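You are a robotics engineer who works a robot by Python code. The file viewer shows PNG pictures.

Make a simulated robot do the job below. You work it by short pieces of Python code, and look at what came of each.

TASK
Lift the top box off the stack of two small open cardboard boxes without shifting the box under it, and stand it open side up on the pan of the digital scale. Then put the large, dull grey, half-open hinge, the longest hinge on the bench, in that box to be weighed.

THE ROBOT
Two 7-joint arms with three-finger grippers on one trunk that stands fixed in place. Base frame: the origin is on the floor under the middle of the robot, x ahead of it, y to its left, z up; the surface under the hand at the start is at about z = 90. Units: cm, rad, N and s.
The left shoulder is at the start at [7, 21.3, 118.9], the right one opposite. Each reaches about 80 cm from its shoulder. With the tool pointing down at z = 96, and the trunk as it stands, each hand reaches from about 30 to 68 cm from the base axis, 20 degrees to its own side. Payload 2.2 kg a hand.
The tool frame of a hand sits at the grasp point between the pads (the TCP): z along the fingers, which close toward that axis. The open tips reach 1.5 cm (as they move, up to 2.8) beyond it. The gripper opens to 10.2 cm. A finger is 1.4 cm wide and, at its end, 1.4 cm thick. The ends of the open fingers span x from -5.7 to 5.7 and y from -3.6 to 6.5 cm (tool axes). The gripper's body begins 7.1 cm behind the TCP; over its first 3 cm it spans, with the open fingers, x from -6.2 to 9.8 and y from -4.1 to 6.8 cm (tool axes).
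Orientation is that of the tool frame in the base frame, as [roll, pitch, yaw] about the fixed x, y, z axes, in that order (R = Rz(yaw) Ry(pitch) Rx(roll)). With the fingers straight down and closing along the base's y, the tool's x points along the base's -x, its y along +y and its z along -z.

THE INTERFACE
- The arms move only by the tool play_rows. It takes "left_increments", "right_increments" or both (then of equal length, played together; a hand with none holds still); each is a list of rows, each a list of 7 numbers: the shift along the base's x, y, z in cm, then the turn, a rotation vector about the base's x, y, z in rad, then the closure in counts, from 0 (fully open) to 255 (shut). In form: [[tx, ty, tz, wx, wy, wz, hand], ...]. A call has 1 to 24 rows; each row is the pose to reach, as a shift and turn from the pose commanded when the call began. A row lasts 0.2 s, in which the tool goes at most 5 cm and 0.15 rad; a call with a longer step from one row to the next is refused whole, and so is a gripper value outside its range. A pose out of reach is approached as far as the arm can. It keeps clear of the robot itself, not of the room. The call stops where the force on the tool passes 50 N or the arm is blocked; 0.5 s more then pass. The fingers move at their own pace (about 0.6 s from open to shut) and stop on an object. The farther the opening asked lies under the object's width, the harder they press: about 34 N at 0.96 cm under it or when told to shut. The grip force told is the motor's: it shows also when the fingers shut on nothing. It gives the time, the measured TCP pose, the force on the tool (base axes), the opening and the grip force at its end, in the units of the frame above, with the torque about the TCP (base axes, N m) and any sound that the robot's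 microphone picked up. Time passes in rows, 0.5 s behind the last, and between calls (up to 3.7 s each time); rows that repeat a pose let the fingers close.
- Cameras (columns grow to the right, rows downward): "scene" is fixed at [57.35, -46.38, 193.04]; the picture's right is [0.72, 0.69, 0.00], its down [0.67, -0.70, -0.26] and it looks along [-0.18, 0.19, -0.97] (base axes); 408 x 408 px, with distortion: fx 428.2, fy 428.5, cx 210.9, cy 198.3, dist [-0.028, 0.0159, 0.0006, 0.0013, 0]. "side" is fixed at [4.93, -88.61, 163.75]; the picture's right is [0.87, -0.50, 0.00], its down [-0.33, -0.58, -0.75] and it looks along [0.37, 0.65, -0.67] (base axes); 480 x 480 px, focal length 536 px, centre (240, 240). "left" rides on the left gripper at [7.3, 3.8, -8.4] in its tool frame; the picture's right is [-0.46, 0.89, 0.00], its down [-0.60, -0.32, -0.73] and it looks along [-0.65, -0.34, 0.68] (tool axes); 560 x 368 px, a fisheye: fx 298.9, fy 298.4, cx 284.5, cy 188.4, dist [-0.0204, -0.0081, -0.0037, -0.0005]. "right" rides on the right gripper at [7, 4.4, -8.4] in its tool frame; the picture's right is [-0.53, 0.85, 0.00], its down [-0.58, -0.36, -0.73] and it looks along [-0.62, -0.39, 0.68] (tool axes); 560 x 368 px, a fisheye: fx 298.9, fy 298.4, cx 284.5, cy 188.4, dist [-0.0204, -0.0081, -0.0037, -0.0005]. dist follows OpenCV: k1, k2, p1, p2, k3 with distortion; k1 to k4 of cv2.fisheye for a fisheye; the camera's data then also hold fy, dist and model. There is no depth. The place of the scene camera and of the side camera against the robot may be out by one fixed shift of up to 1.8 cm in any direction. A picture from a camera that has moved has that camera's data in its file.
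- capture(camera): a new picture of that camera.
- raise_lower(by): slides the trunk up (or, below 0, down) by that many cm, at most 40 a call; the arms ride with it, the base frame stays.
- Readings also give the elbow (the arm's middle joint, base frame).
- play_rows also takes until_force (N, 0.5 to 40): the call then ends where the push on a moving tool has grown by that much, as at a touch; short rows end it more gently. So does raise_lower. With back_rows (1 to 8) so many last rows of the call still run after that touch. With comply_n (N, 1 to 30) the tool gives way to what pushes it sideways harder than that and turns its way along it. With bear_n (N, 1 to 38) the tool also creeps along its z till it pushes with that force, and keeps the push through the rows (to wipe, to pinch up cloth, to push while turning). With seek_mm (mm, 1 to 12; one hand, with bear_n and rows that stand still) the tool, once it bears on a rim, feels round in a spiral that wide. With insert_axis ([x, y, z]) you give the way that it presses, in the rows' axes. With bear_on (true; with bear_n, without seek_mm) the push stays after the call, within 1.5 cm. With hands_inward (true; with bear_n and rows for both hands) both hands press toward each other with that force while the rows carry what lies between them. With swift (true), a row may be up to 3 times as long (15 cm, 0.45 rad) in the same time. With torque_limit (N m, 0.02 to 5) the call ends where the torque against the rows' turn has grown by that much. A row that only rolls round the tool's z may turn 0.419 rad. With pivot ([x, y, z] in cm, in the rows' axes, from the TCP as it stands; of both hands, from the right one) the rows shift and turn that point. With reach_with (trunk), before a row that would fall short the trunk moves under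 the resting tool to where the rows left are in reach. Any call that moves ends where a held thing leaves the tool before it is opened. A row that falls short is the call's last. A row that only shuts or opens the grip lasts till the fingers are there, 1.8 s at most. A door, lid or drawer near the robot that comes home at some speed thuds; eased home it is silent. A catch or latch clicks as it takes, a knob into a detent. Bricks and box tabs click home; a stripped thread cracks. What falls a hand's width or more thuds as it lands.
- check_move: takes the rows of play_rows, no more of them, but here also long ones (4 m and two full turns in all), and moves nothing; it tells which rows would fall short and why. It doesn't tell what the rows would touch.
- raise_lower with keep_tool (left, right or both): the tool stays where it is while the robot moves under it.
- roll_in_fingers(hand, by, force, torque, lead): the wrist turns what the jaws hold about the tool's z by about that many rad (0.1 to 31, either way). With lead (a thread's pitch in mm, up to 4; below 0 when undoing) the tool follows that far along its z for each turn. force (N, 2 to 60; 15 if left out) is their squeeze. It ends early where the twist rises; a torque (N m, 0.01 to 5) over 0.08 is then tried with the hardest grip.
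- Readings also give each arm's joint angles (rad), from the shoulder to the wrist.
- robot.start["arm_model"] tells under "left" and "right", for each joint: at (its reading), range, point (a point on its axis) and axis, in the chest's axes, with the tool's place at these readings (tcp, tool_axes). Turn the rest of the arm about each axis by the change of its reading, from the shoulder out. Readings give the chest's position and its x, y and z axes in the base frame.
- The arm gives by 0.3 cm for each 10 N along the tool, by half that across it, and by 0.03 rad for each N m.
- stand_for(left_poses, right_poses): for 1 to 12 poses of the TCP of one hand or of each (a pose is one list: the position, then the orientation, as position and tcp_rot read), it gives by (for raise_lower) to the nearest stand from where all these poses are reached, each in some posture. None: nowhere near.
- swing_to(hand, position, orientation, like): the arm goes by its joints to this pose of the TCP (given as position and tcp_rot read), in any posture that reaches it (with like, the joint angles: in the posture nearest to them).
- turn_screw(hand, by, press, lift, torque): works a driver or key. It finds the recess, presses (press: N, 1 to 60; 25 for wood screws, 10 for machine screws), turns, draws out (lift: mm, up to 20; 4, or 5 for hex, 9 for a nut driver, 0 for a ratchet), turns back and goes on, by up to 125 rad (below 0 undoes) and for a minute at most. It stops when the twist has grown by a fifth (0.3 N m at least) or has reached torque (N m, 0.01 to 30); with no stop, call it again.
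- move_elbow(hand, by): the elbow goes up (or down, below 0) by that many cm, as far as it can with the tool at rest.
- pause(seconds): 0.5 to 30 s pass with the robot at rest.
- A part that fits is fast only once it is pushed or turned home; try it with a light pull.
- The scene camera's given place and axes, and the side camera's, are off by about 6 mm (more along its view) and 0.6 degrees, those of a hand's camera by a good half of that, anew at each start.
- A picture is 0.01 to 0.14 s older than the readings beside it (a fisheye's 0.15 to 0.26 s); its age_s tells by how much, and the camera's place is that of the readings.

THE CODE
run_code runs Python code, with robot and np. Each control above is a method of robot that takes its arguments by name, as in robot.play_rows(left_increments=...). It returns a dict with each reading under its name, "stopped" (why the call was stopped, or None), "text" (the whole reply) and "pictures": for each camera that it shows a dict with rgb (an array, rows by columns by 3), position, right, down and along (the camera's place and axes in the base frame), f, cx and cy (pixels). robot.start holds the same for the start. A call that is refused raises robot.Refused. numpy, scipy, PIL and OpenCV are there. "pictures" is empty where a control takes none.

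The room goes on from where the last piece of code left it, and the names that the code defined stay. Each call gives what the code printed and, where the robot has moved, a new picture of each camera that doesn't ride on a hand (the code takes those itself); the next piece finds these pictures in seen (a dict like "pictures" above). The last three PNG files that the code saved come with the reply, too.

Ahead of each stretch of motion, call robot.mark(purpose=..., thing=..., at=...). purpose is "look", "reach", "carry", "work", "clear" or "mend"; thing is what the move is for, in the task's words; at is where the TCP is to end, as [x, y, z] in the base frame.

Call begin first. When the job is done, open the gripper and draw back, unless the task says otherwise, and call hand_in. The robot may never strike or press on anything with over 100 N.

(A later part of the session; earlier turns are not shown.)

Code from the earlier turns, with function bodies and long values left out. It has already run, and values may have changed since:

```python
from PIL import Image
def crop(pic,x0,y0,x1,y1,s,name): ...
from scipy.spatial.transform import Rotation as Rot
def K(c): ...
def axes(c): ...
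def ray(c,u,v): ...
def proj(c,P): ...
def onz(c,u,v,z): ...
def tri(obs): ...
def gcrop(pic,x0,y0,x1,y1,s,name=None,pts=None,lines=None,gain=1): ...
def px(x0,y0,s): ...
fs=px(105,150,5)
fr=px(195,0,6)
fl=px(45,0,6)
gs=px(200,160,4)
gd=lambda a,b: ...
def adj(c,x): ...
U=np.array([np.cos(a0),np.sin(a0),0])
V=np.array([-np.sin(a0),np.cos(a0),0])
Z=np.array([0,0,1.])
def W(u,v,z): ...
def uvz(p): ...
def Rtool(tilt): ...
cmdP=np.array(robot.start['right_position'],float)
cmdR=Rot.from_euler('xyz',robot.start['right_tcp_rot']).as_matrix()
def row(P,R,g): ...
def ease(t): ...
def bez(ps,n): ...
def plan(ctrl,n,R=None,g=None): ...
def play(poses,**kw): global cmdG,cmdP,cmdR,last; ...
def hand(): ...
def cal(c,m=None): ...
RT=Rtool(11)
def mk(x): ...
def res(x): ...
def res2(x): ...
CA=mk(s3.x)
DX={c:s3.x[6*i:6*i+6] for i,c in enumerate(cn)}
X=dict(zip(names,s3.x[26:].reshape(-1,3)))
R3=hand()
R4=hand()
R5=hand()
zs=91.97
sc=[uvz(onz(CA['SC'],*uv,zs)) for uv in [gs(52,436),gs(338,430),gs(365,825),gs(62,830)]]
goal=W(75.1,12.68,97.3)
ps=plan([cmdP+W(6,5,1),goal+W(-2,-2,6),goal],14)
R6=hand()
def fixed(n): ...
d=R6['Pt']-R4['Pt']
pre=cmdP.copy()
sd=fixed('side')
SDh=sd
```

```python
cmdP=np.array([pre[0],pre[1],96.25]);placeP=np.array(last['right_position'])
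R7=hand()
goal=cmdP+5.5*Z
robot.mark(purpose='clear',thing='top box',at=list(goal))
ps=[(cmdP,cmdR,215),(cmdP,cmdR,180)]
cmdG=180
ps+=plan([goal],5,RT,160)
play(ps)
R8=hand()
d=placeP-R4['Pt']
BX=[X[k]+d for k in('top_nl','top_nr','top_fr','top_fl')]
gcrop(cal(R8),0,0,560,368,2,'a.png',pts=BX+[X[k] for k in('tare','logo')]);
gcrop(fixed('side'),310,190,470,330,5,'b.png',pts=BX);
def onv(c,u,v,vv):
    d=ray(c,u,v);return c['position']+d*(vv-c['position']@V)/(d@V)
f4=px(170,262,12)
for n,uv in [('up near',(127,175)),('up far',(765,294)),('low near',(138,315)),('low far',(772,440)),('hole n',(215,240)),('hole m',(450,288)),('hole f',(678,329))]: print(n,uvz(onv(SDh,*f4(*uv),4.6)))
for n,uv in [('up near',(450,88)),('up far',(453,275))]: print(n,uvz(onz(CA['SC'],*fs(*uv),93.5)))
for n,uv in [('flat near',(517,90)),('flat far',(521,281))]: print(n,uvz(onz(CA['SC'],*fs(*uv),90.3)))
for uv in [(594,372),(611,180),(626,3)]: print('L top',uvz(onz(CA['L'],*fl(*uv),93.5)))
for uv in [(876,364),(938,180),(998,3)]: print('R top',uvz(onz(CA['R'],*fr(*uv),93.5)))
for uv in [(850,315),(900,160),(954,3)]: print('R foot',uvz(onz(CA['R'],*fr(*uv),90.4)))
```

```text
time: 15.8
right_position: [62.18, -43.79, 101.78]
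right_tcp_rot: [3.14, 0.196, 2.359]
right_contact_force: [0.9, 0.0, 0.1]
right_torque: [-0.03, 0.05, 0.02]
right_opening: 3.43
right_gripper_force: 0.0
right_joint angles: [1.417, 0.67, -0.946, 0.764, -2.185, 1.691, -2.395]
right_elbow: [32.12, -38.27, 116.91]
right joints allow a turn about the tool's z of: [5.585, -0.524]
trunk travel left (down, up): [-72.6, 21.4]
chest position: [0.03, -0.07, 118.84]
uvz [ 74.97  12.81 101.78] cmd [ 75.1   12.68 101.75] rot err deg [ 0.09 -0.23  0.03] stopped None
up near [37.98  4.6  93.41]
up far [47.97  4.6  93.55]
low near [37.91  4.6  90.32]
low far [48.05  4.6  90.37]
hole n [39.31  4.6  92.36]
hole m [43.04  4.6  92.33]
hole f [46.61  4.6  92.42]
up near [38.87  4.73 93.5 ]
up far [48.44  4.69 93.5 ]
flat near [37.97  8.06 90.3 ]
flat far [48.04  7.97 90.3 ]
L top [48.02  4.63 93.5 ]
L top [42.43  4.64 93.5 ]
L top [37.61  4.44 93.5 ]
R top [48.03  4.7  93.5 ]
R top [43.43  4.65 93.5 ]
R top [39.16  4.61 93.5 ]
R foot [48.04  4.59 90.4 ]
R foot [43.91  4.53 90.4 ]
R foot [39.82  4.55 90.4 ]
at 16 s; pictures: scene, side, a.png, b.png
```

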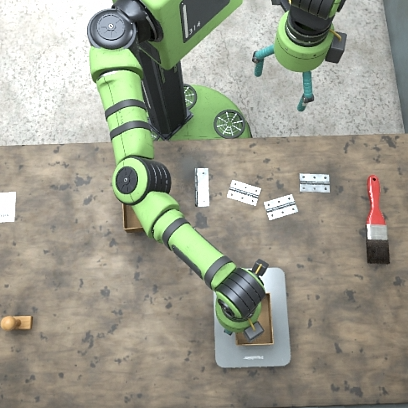

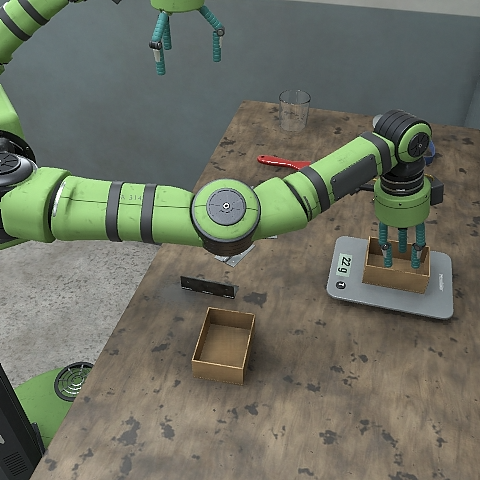

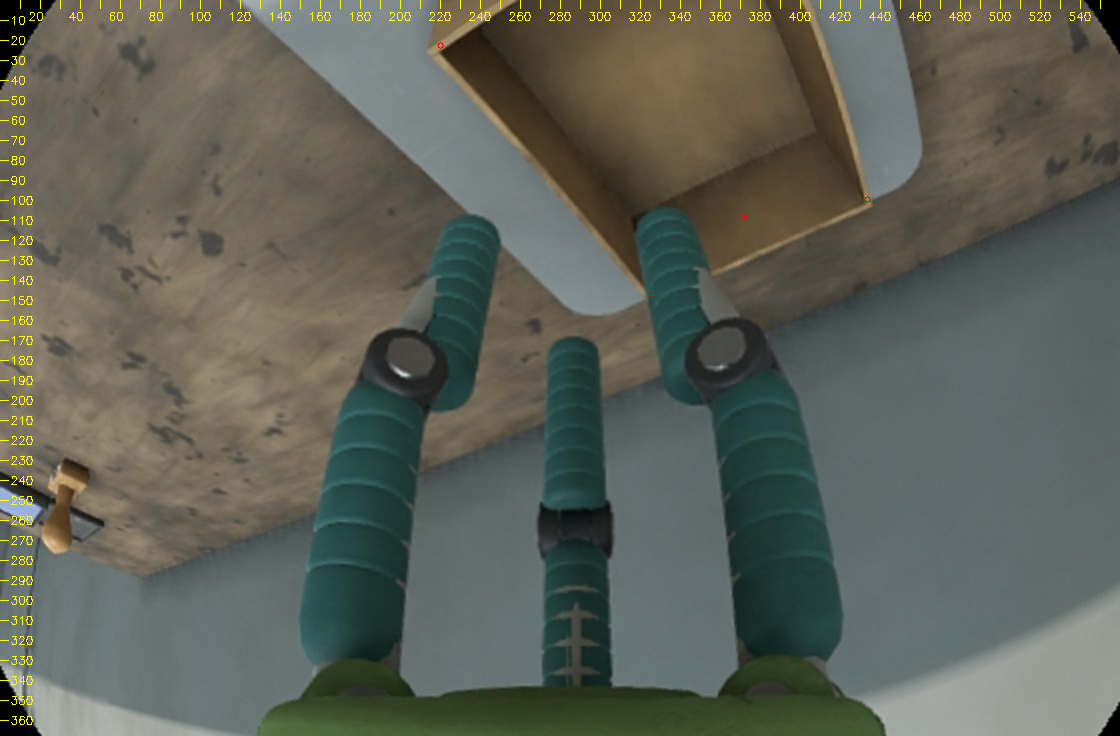

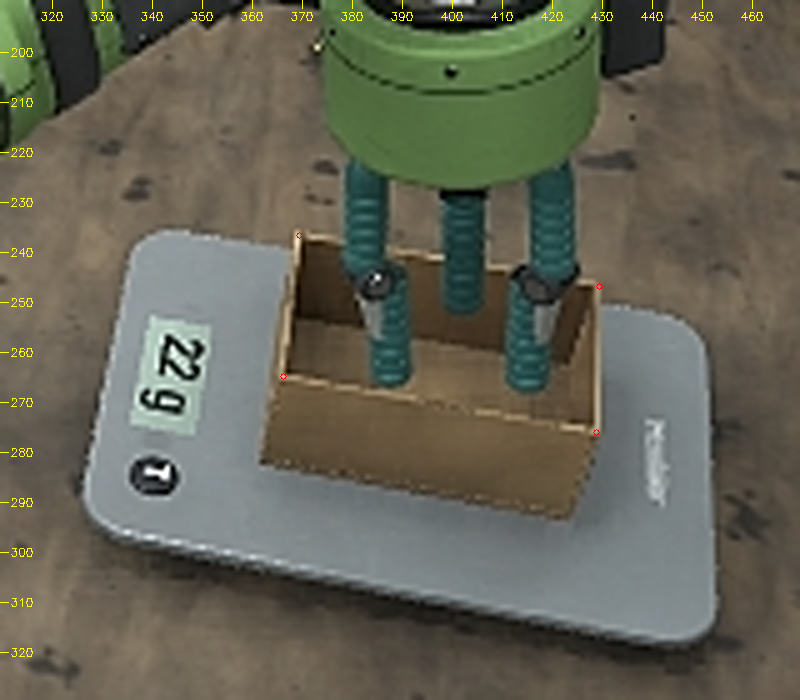

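```python
goal=W(42.7,4.4,98.5)
robot.mark(purpose='reach',thing='large half-open hinge',at=list(W(42.7,4.45,94.0)))
ps=plan([cmdP+W(-10,-2.5,1),goal+W(3,1,4),goal],12,RT,160)
print(robot.check_move(right_increments=[row(*p) for p in ps]+[row(W(42.7,4.4,93.8),RT,160)])['text'])
play(ps)
R9=hand()
def hl(o=np.zeros(3),u0=38,u1=48,v0=4.65,v1=8.0,z0=90.35,z1=93.5):
    A=[W(u0,v0,z1),W(u1,v0,z1),W(u1,v0,z0),W(u1,v1,z0),W(u0,v1,z0),W(u0,v0,z0)]
    return [(A[i]+o,A[(i+1)%6]+o) for i in range(6)]
gcrop(cal(R9),0,0,560,368,2,'a.png',lines=hl(),pts=BX+[X[k] for k in('tare','bot_nl','bot_fl','stain')]);
SD2=fixed('side');SC2=fixed('scene')
gcrop(SD2,350,225,445,300,10,'b.png',pts=BX);
gcrop(SC2,225,285,285,355,12,'c.png',pts=BX);
```

```text
every row is in reach
time: 18.7
right_position: [33.39, -26.87, 98.47]
right_tcp_rot: [3.14, 0.195, 2.361]
right_contact_force: [-0.2, 1.0, 0.5]
right_torque: [-0.01, 0.02, -0.02]
right_opening: 3.43
right_gripper_force: 0.1
right_joint angles: [1.021, 1.211, -0.948, 2.51, -1.784, 1.859, -1.169]
right_elbow: [18.59, -48.31, 113.49]
right joints allow a turn about the tool's z of: [4.189, -1.745]
trunk travel left (down, up): [-72.6, 21.4]
chest position: [0.04, -0.07, 118.89]
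uvz [42.62  4.5  98.47] cmd [42.7  4.4 98.5] rot err deg [ 0.09 -0.17  0.14] stopped None
at 19 s; pictures: scene, side, a.png, b.png, c.png
```

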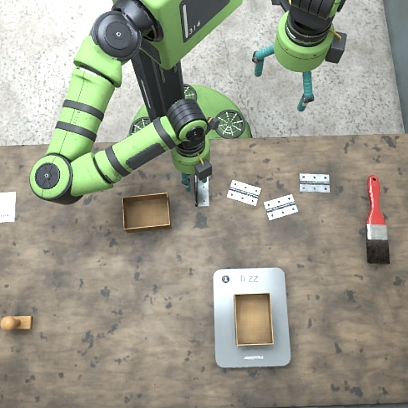

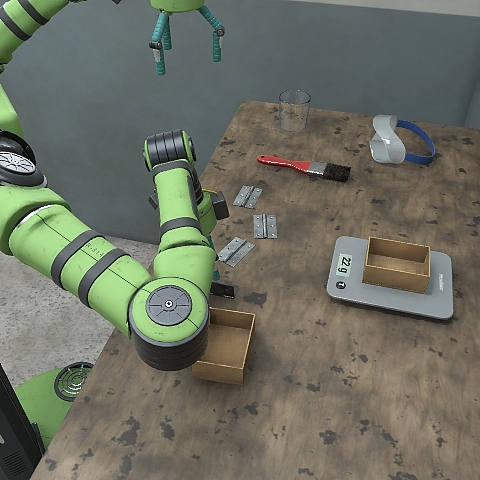

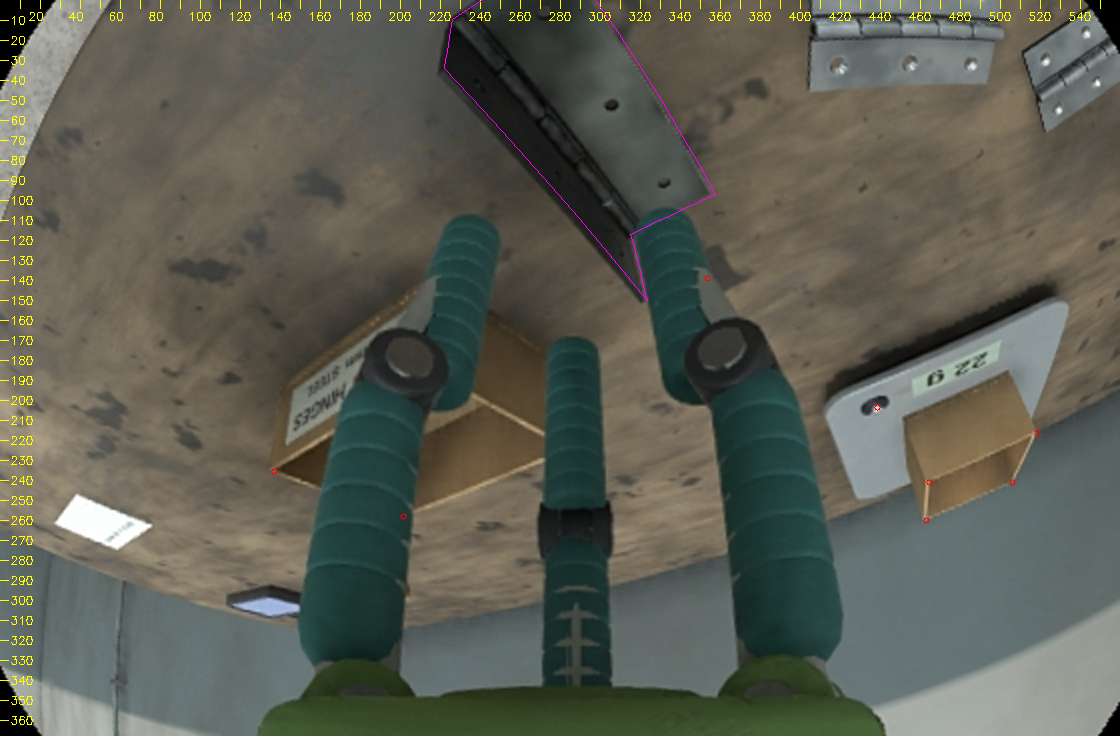

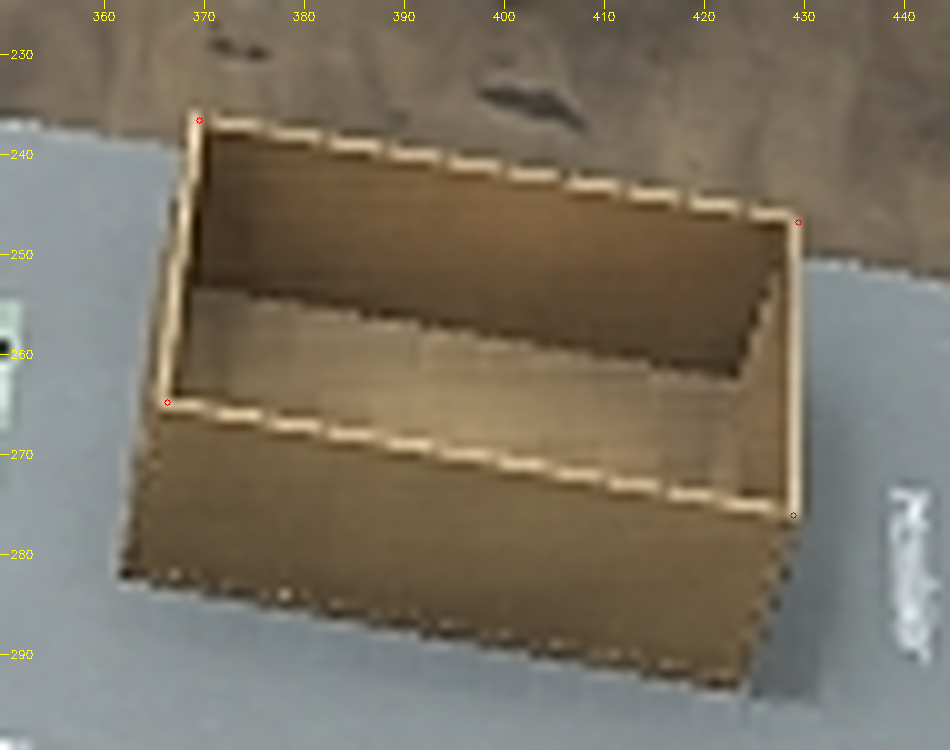

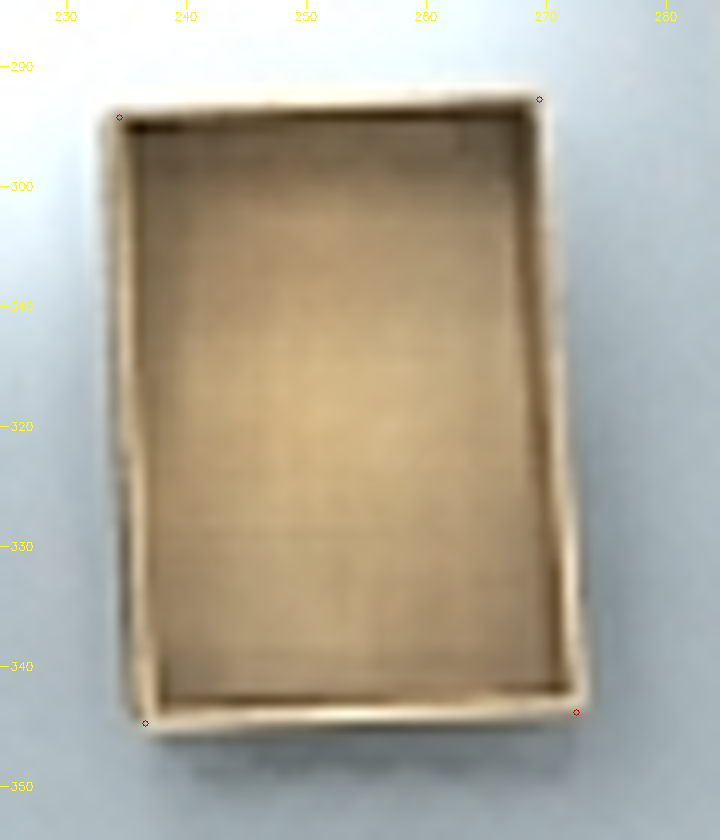

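```python
goal=W(42.75,4.33,93.95)
robot.mark(purpose='reach',thing='large half-open hinge',at=list(goal))
ps=plan([goal],6,RT,175)+[(goal,RT,g) for g in (200,218,232,255)]
play(ps)
R10=hand();hgP=R10['Pt'].copy()
gcrop(cal(R10),0,0,560,368,2,'a.png',lines=hl(v0=4.6),gain=1.3);
```

```text
time: 21.5
right_position: [33.45, -26.95, 93.66]
right_tcp_rot: [3.141, 0.194, 2.361]
right_contact_force: [0.7, 0.5, 0.7]
right_mean force: [0.15, -0.06, -0.04]
right_torque: [0.04, -0.02, 0.01]
right_opening: 0.28
right_gripper_force: 32.5
right_joint angles: [0.899, 1.225, -1.028, 2.494, -1.958, 1.756, -1.19]
right_elbow: [17.83, -48.82, 112.24]
right joints allow a turn about the tool's z of: [4.189, -1.745]
trunk travel left (down, up): [-72.6, 21.4]
chest position: [0.05, -0.07, 118.89]
uvz [42.72  4.48 93.66] cmd [42.75  4.33 93.95] rot err deg [ 0.03 -0.12  0.13] stopped None
at 22 s; pictures: scene, side, a.png
```

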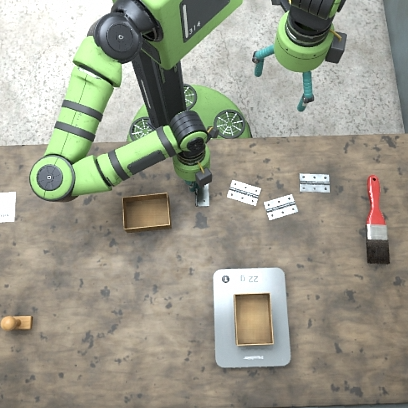

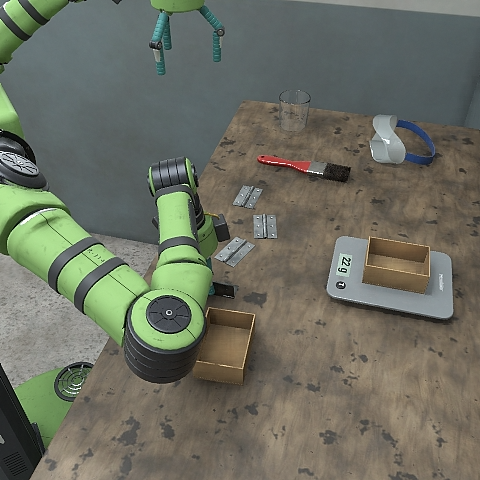

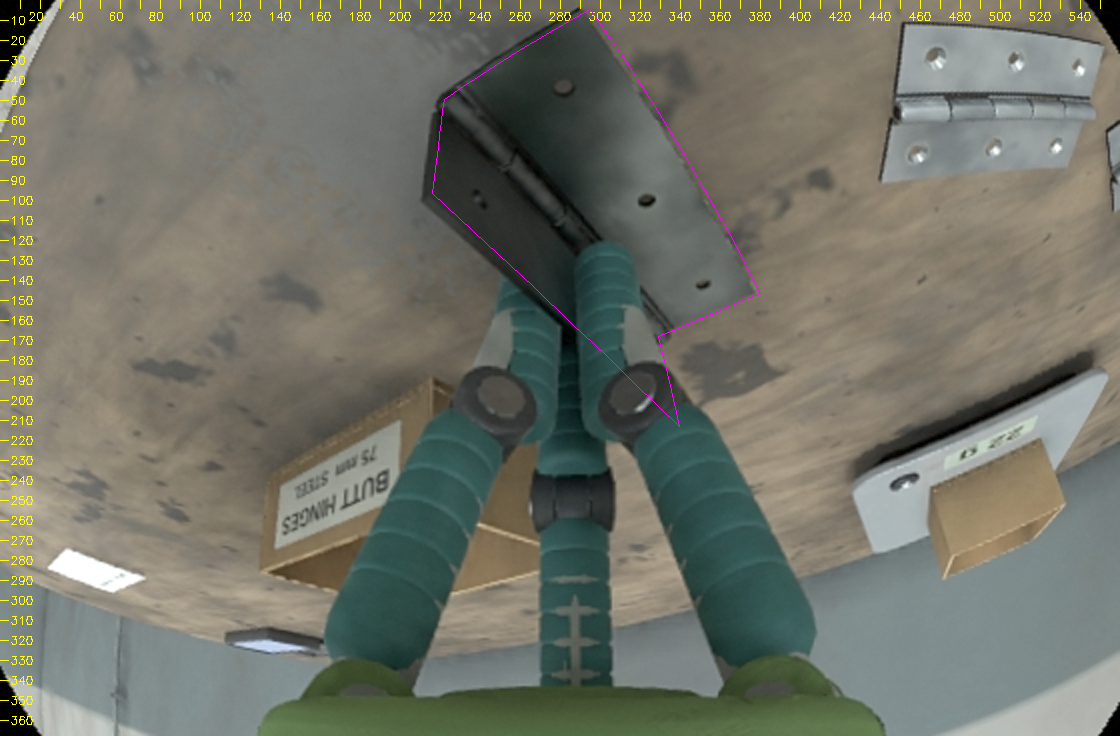

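```python
goal=W(75.1,15.6,101.6)
robot.mark(purpose='carry',thing='large half-open hinge',at=list(W(75.1,15.7,95.8)))
ps=plan([cmdP+W(0.5,0,9),goal+W(-12,-4,4),goal+W(0,0,3),goal],18)
print(np.array([uvz(p[0]) for p in ps]))
t=robot.check_move(right_increments=[row(*p) for p in ps])['text'];print(t)
if 'every row' in t:
    play(ps)
    R11=hand();o=R11['Pt']-hgP
    gcrop(cal(R11),0,0,560,368,2,'a.png',lines=hl(o,v0=4.6),pts=BX,gain=1.2);
    SD3=fixed('side');SC3=fixed('scene')
    gcrop(SD3,350,215,445,300,10,'b.png');
    gcrop(SC3,225,285,285,355,12,'c.png');
```

```text
[[ 42.77   4.33  94.24]
 [ 42.94   4.38  95.1 ]
 [ 43.49   4.55  96.41]
 [ 44.65   4.94  97.91]
 [ 46.43   5.57  99.37]
 [ 48.75   6.38 100.66]
 [ 51.46   7.34 101.75]
 [ 54.43   8.39 102.61]
 [ 57.55   9.5  103.27]
 [ 60.7   10.61 103.72]
 [ 63.78  11.69 103.97]
 [ 66.68  12.7  104.04]
 [ 69.3   13.61 103.93]
 [ 71.55  14.39 103.64]
 [ 73.33  15.   103.19]
 [ 74.55  15.41 102.57]
 [ 75.06  15.59 101.89]
 [ 75.1   15.6  101.6 ]]
every row is in reach
time: 24.1
right_position: [52.87, -36.19, 103.76]
right_tcp_rot: [-3.14, 0.19, 2.362]
right_contact_force: [0.5, 0.4, 0.5]
right_torque: [0.01, 0.02, -0.01]
right_opening: 0.0
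right_gripper_force: 34.1
right_joint angles: [1.381, 0.977, -1.098, 1.573, -1.874, 1.836, -1.862]
right_elbow: [25.81, -45.0, 116.33]
right joints allow a turn about the tool's z of: [4.887, -1.047]
trunk travel left (down, up): [-72.6, 21.4]
chest position: [0.07, 0.05, 118.72]
stopped in row 11 (right hand): the held thing left the tool; the commanded pose is now the measured one
uvz [ 63.01  11.63 103.76] cmd [ 63.01  11.63 103.76] rot err deg [-0.09  0.11  0.17] stopped stopped in row 11 (right hand): the held thing left the tool; the commanded pose is now the measured one
at 24 s; pictures: scene, side, a.png, b.png, c.png
```

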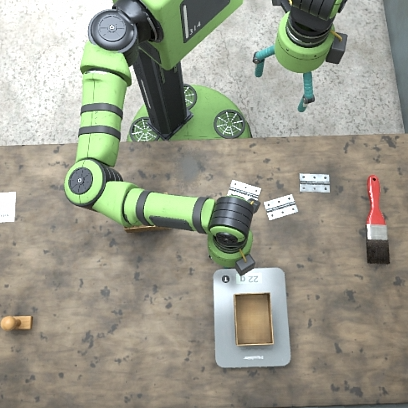

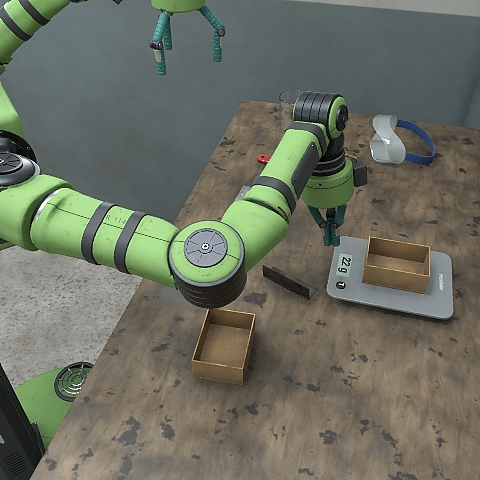

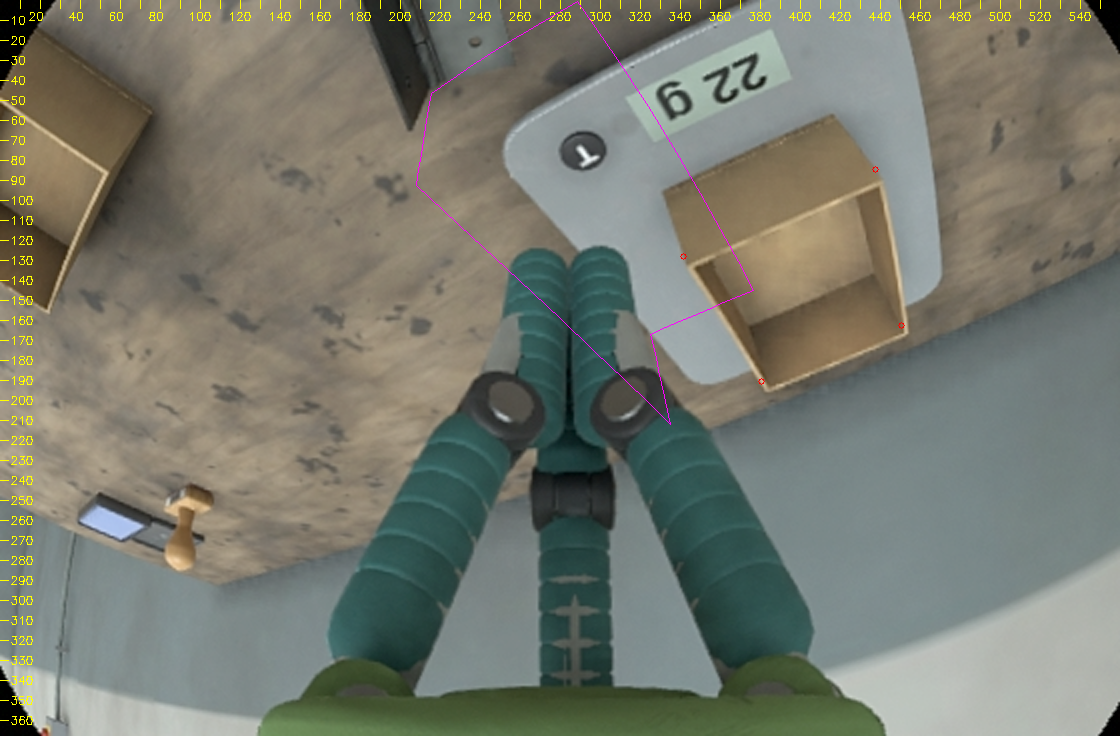

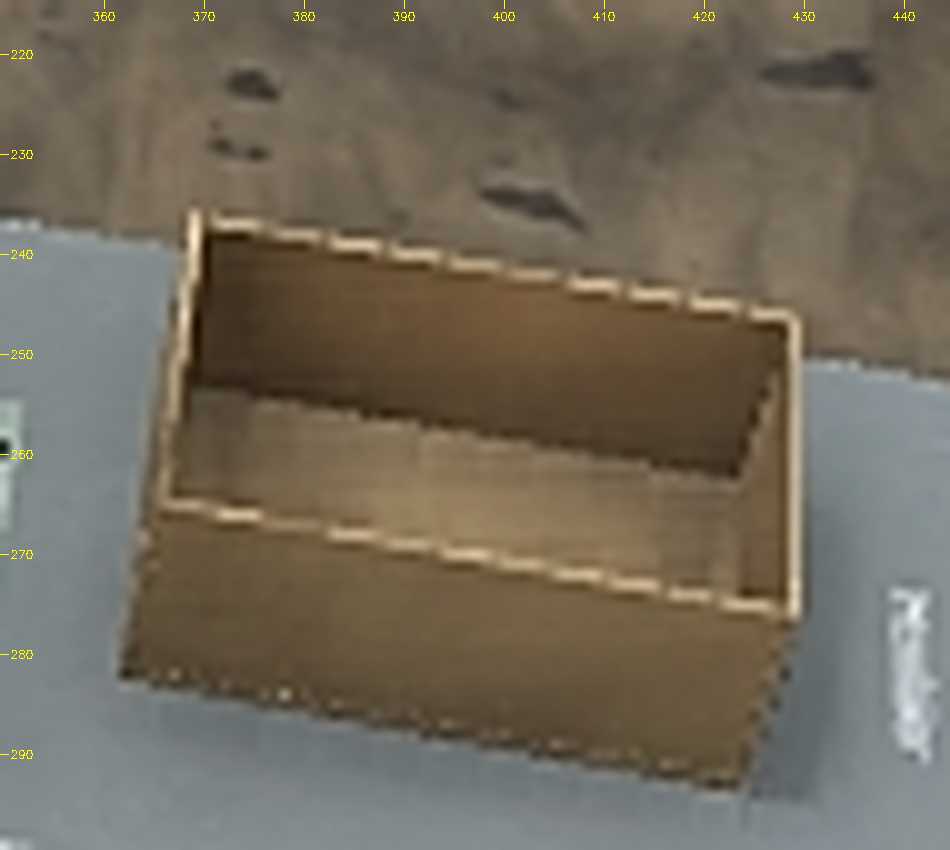

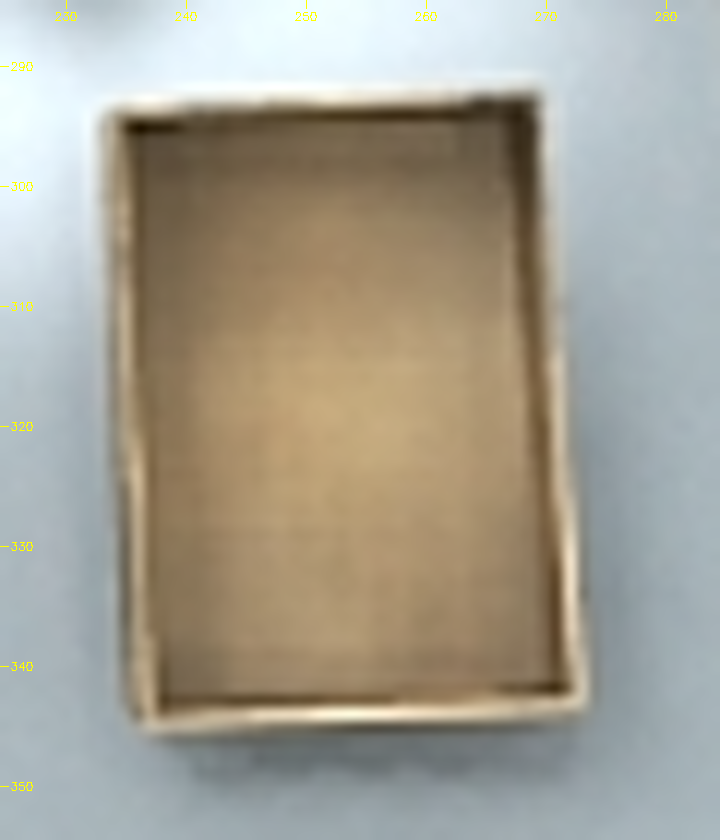

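```python
print(last['text'])
R12=hand();SD4=fixed('side');L2=adj(robot.capture(camera='left')['pictures']['left'],DX['L'])
gcrop(SD4,250,252,335,312,12,'a.png',gain=1.5);
gcrop(cal(R12),160,0,320,100,7,'b.png',gain=1.5,pts=[X['tare']]);
gcrop(L2,80,40,280,200,5,'c.png',gain=1.1,pts=[X['tare']]);
```

```text
time: 24.1
left_position: [40.73, -7.65, 126.78]
left_tcp_rot: [3.141, 0.0, -3.14]
left_contact_force: [0.2, -0.7, 0.5]
left_torque: [-0.02, 0.01, -0.01]
left_opening: 10.01
left_gripper_force: 0.0
left_joint angles: [2.129, -0.101, -1.29, 1.038, 1.981, -2.011, 1.314]
left_elbow: [31.74, 15.48, 135.36]
right_position: [52.87, -36.19, 103.76]
right_tcp_rot: [-3.14, 0.19, 2.362]
right_contact_force: [0.5, 0.4, 0.5]
right_torque: [0.01, 0.02, -0.01]
right_opening: 0.0
right_gripper_force: 34.1
right_joint angles: [1.381, 0.977, -1.098, 1.573, -1.874, 1.836, -1.862]
right_elbow: [25.81, -45.0, 116.33]
right joints allow a turn about the tool's z of: [4.887, -1.047]
trunk travel left (down, up): [-72.6, 21.4]
chest position: [0.07, 0.05, 118.72]
chest axes: [[1.0, 0.0, -0.0007], [0.0, 1.0, 0.0001], [0.0007, -0.0001, 1.0]]
stopped in row 11 (right hand): the held thing left the tool; the commanded pose is now the measured one
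at 24 s; pictures: a.png, b.png, c.png
```

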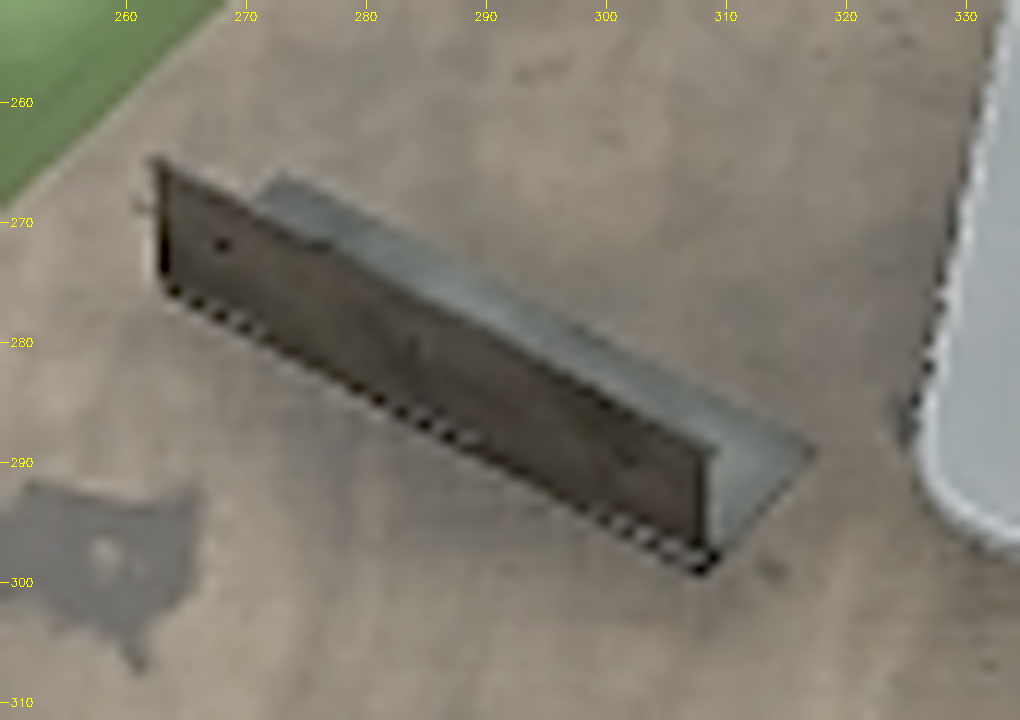

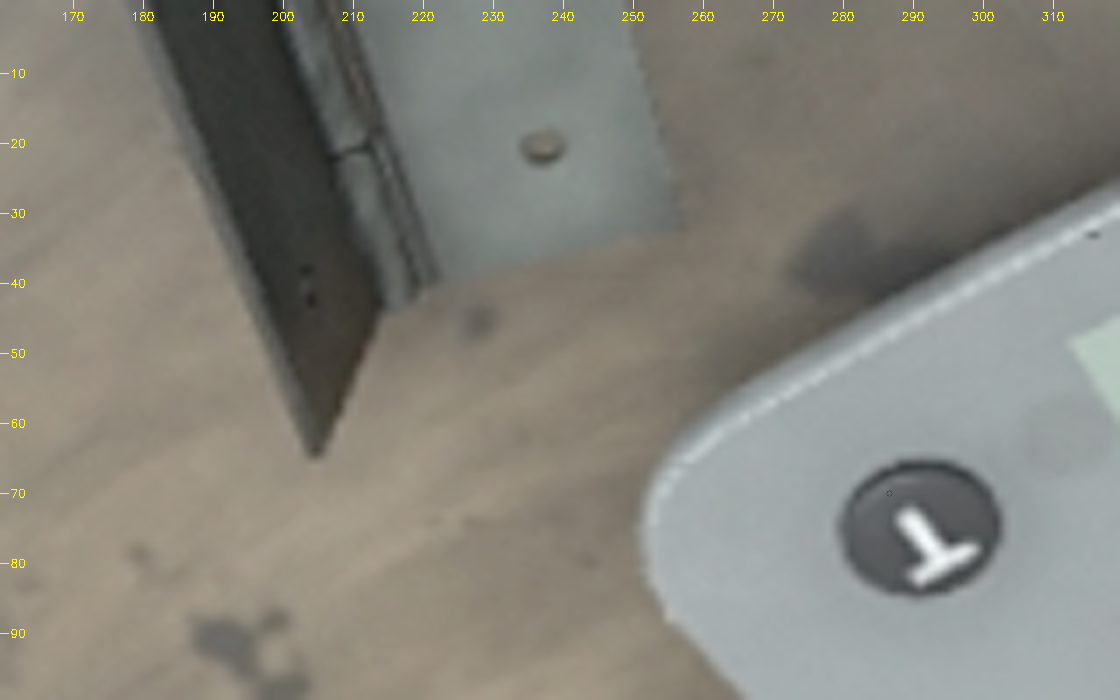

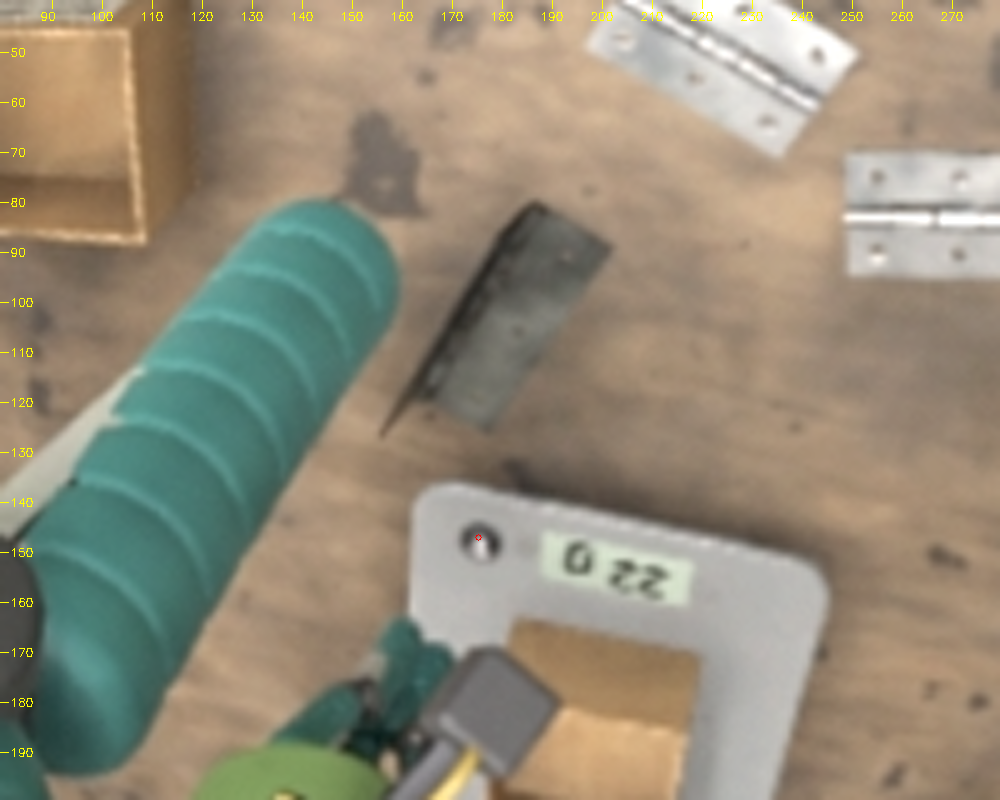

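```python
f5=px(250,252,12);f6=px(160,0,7);f7=px(80,40,5)
c12=cal(R12)
print('SD',[uvz(onz(SD4,*f5(*uv),z)) for uv,z in [((157,156),93.5),((710,446),93.5),((282,173),90.3),((817,450),90.3)]])
print('L',[uvz(onz(L2,*f7(*uv),z)) for uv,z in [((381,437),93.5),((613,247),90.3),((489,434),90.3)]])
print('R',[uvz(onz(c12,*f6(*uv),z)) for uv,z in [((316,459),93.5),((143,3),93.5),((686,229),90.3),((627,3),90.3),((920,527),92.03)]],uvz(X['tare']))
print(uvz(tri([(SD4,*f5(710,446)),(L2,*f7(381,437))])[0]),uvz(tri([(SD4,*f5(817,450)),(L2,*f7(489,434))])[0]))
ims=[gcrop(c,225,110,345,250,4,gain=1.6) for c in (R3,R4,R10,R12)]
Image.fromarray(np.vstack([np.hstack(ims[:2]),np.hstack(ims[2:])])).save('a.png')
```

```text
SD [array([51.73, 11.29, 93.5 ]), array([60.98,  7.46, 93.5 ]), array([53.1 , 14.64, 90.3 ]), array([62.34, 10.84, 90.3 ])]
L [array([61.05,  7.59, 93.5 ]), array([53.25, 14.76, 90.3 ]), array([62.5 , 11.01, 90.3 ])]
R [array([61.55,  7.4 , 93.5 ]), array([56.77,  9.42, 93.5 ]), array([63.  , 10.91, 90.3 ]), array([60.39, 11.97, 90.3 ]), array([66.86, 11.31, 92.03])] [66.27 11.27 92.03]
[61.02  7.56 93.46] [62.41 10.96 90.27]
at 24 s; pictures: a.png
```

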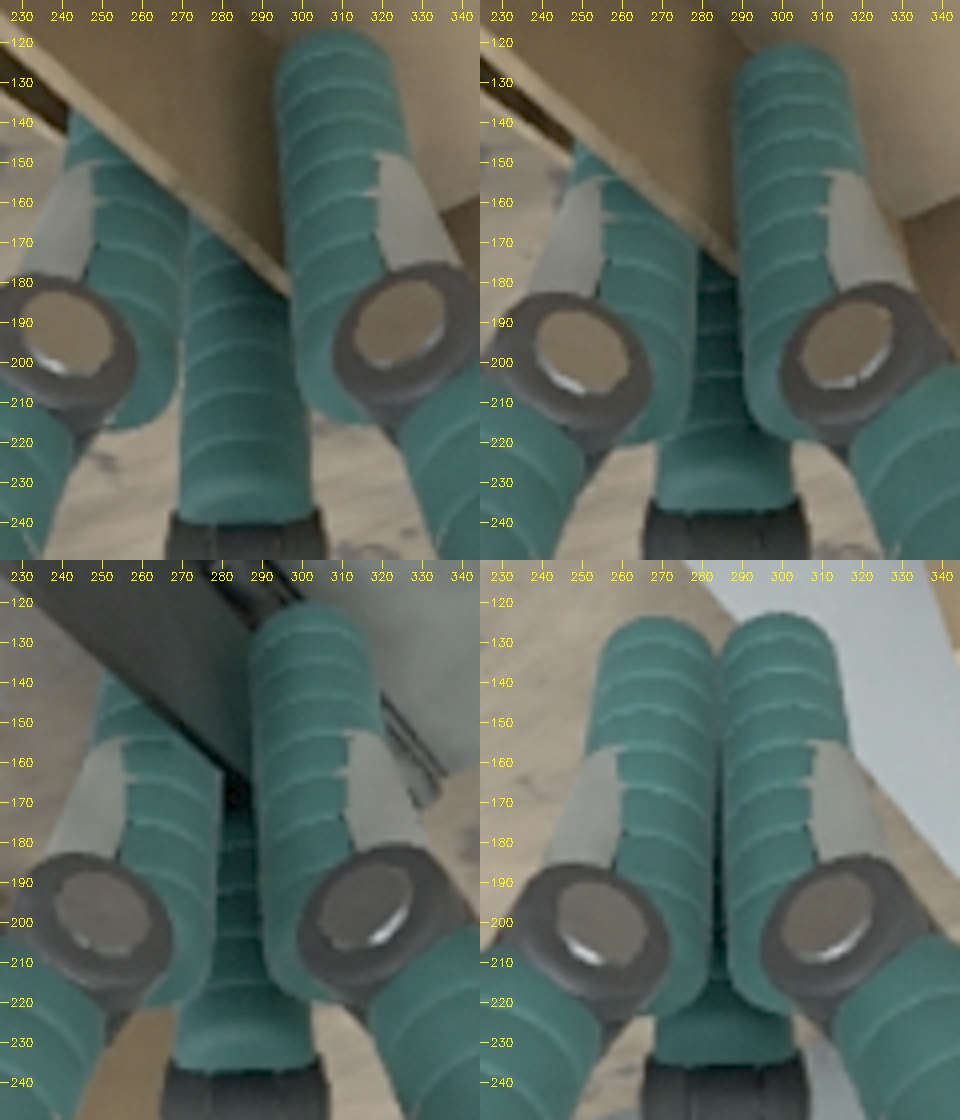

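```python
cmdR=Rot.from_euler('xyz',last['right_tcp_rot']).as_matrix()
Rz=Rot.from_euler('z',-22.4,degrees=True).as_matrix();U2=Rz@U;V2=Rz@V;RT2=Rz@RT
HC=W(56.4,9.45,0)
gp=HC-.28*U2-.2*V2
goal=gp+98*Z
robot.mark(purpose='mend',thing='large half-open hinge',at=list(gp+93.7*Z))
ps=plan([goal+3.5*Z,goal],8,RT2,160)
print(robot.check_move(right_increments=[row(*p) for p in ps]+[row(gp+93.6*Z,RT2,160)])['text'])
play(ps)
R13=hand()
def hl2(C,Ua,Va,Za=Z):
    A=[C+a*Ua+b*Va+c*Za for a,b,c in [(-5,0,0),(5,0,0),(5,0,-3.15),(5,3.55,-3.15),(-5,3.55,-3.15),(-5,0,-3.15)]]
    return [(A[i],A[(i+1)%6]) for i in range(6)]
gcrop(cal(R13),140,0,420,220,4,'a.png',lines=hl2(HC+93.5*Z,U2,V2),pts=BX+[X['tare']],gain=1.4);
```

```text
every row is in reach
time: 26.2
right_position: [46.41, -32.73, 98.14]
right_tcp_rot: [3.14, 0.187, 1.967]
right_contact_force: [-0.5, -0.1, 0.3]
right_torque: [0.03, 0.0, 0.02]
right_opening: 3.61
right_gripper_force: 0.0
right_joint angles: [1.213, 1.059, -1.108, 1.895, -1.871, 1.831, -1.225]
right_elbow: [23.37, -46.64, 114.14]
right joints allow a turn about the tool's z of: [4.189, -1.745]
trunk travel left (down, up): [-72.6, 21.4]
chest position: [0.07, -0.05, 118.83]
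uvz [55.99  9.53 98.14] cmd [56.06  9.37 98.  ] rot err deg [ 0.19  0.23 -0.03] stopped None
at 26 s; pictures: scene, side, a.png
```

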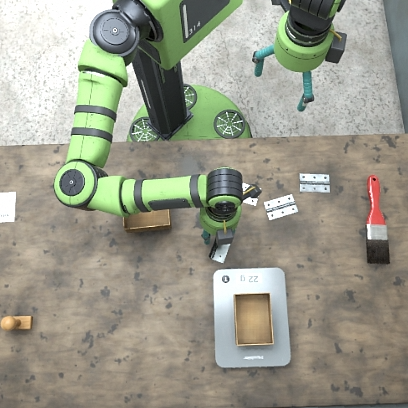

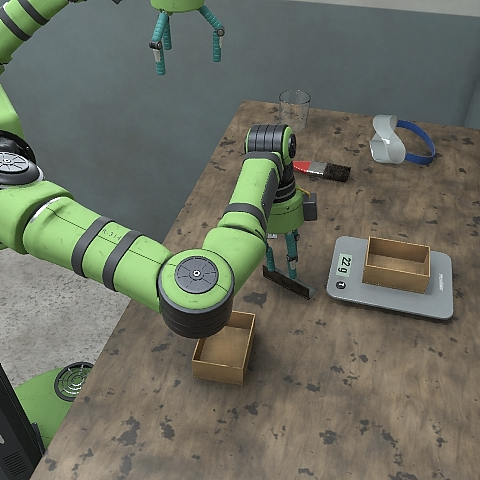

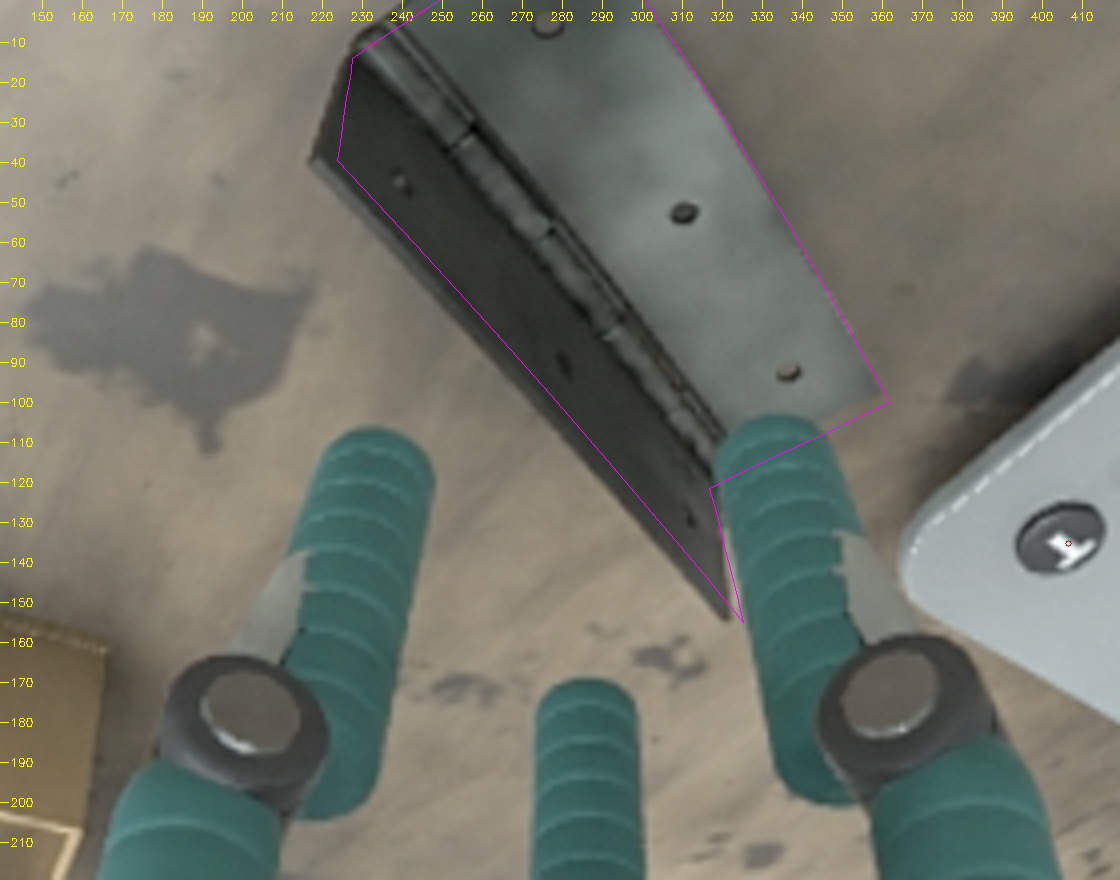

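```python
f8=px(140,0,4);c=cal(R13)
a=onz(c,*f8(314,158),93.5);b=onz(c,*f8(727,620),93.5)
print(uvz(a),uvz(b),np.linalg.norm(b-a),np.degrees(np.arctan2((b-a)@V,(b-a)@U)))
hh=[onz(c,*f8(*uv),90.33) for uv in [(547,26),(684,213),(789,372)]]
HC2=(a+b)/2
print([((h-HC2)@U2,(h-HC2)@V2) for h in hh])
off=R13['Pt']-cmdP
goal=HC2-.25*U2-.2*V2;goal[2]=93.62;goal=goal-off
print(uvz(goal))
robot.mark(purpose='mend',thing='large half-open hinge',at=list(goal))
ps=plan([goal],6,RT2,175)+[(goal,RT2,g) for g in (200,218,232,255)]
play(ps)
R14=hand()
gcrop(cal(R14),180,0,420,230,4,'a.png',lines=hl2(HC2,U2,V2),gain=1.5);
SD5=fixed('side');gcrop(SD5,250,242,335,312,10,'b.png',gain=1.5);
```

```text
[51.54 11.26 93.5 ] [60.77  7.44 93.5 ] 9.986083617727877 -22.475138187807698
[(np.float64(-3.674604875578314), np.float64(2.467238286856128)), (np.float64(-0.031318991163945216), np.float64(2.4934676013914086)), (np.float64(3.620030741658063), np.float64(2.5009370027445277))]
[55.92  9.11 93.48]
time: 29.1
right_position: [46.14, -32.85, 93.63]
right_tcp_rot: [3.14, 0.187, 1.969]
right_contact_force: [0.0, 0.2, -0.5]
right_mean force: [-0.21, -0.1, 0.15]
right_torque: [0.0, 0.01, 0.01]
right_opening: 0.28
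right_gripper_force: 32.9
right_joint angles: [1.122, 1.073, -1.147, 1.895, -1.941, 1.724, -1.22]
right_elbow: [22.73, -46.49, 112.83]
right joints allow a turn about the tool's z of: [4.363, -1.745]
trunk travel left (down, up): [-72.6, 21.4]
chest position: [0.07, -0.05, 118.83]
uvz [55.88  9.25 93.63] cmd [55.92  9.11 93.48] rot err deg [0.19 0.23 0.08] stopped None
at 29 s; pictures: scene, side, a.png, b.png
```

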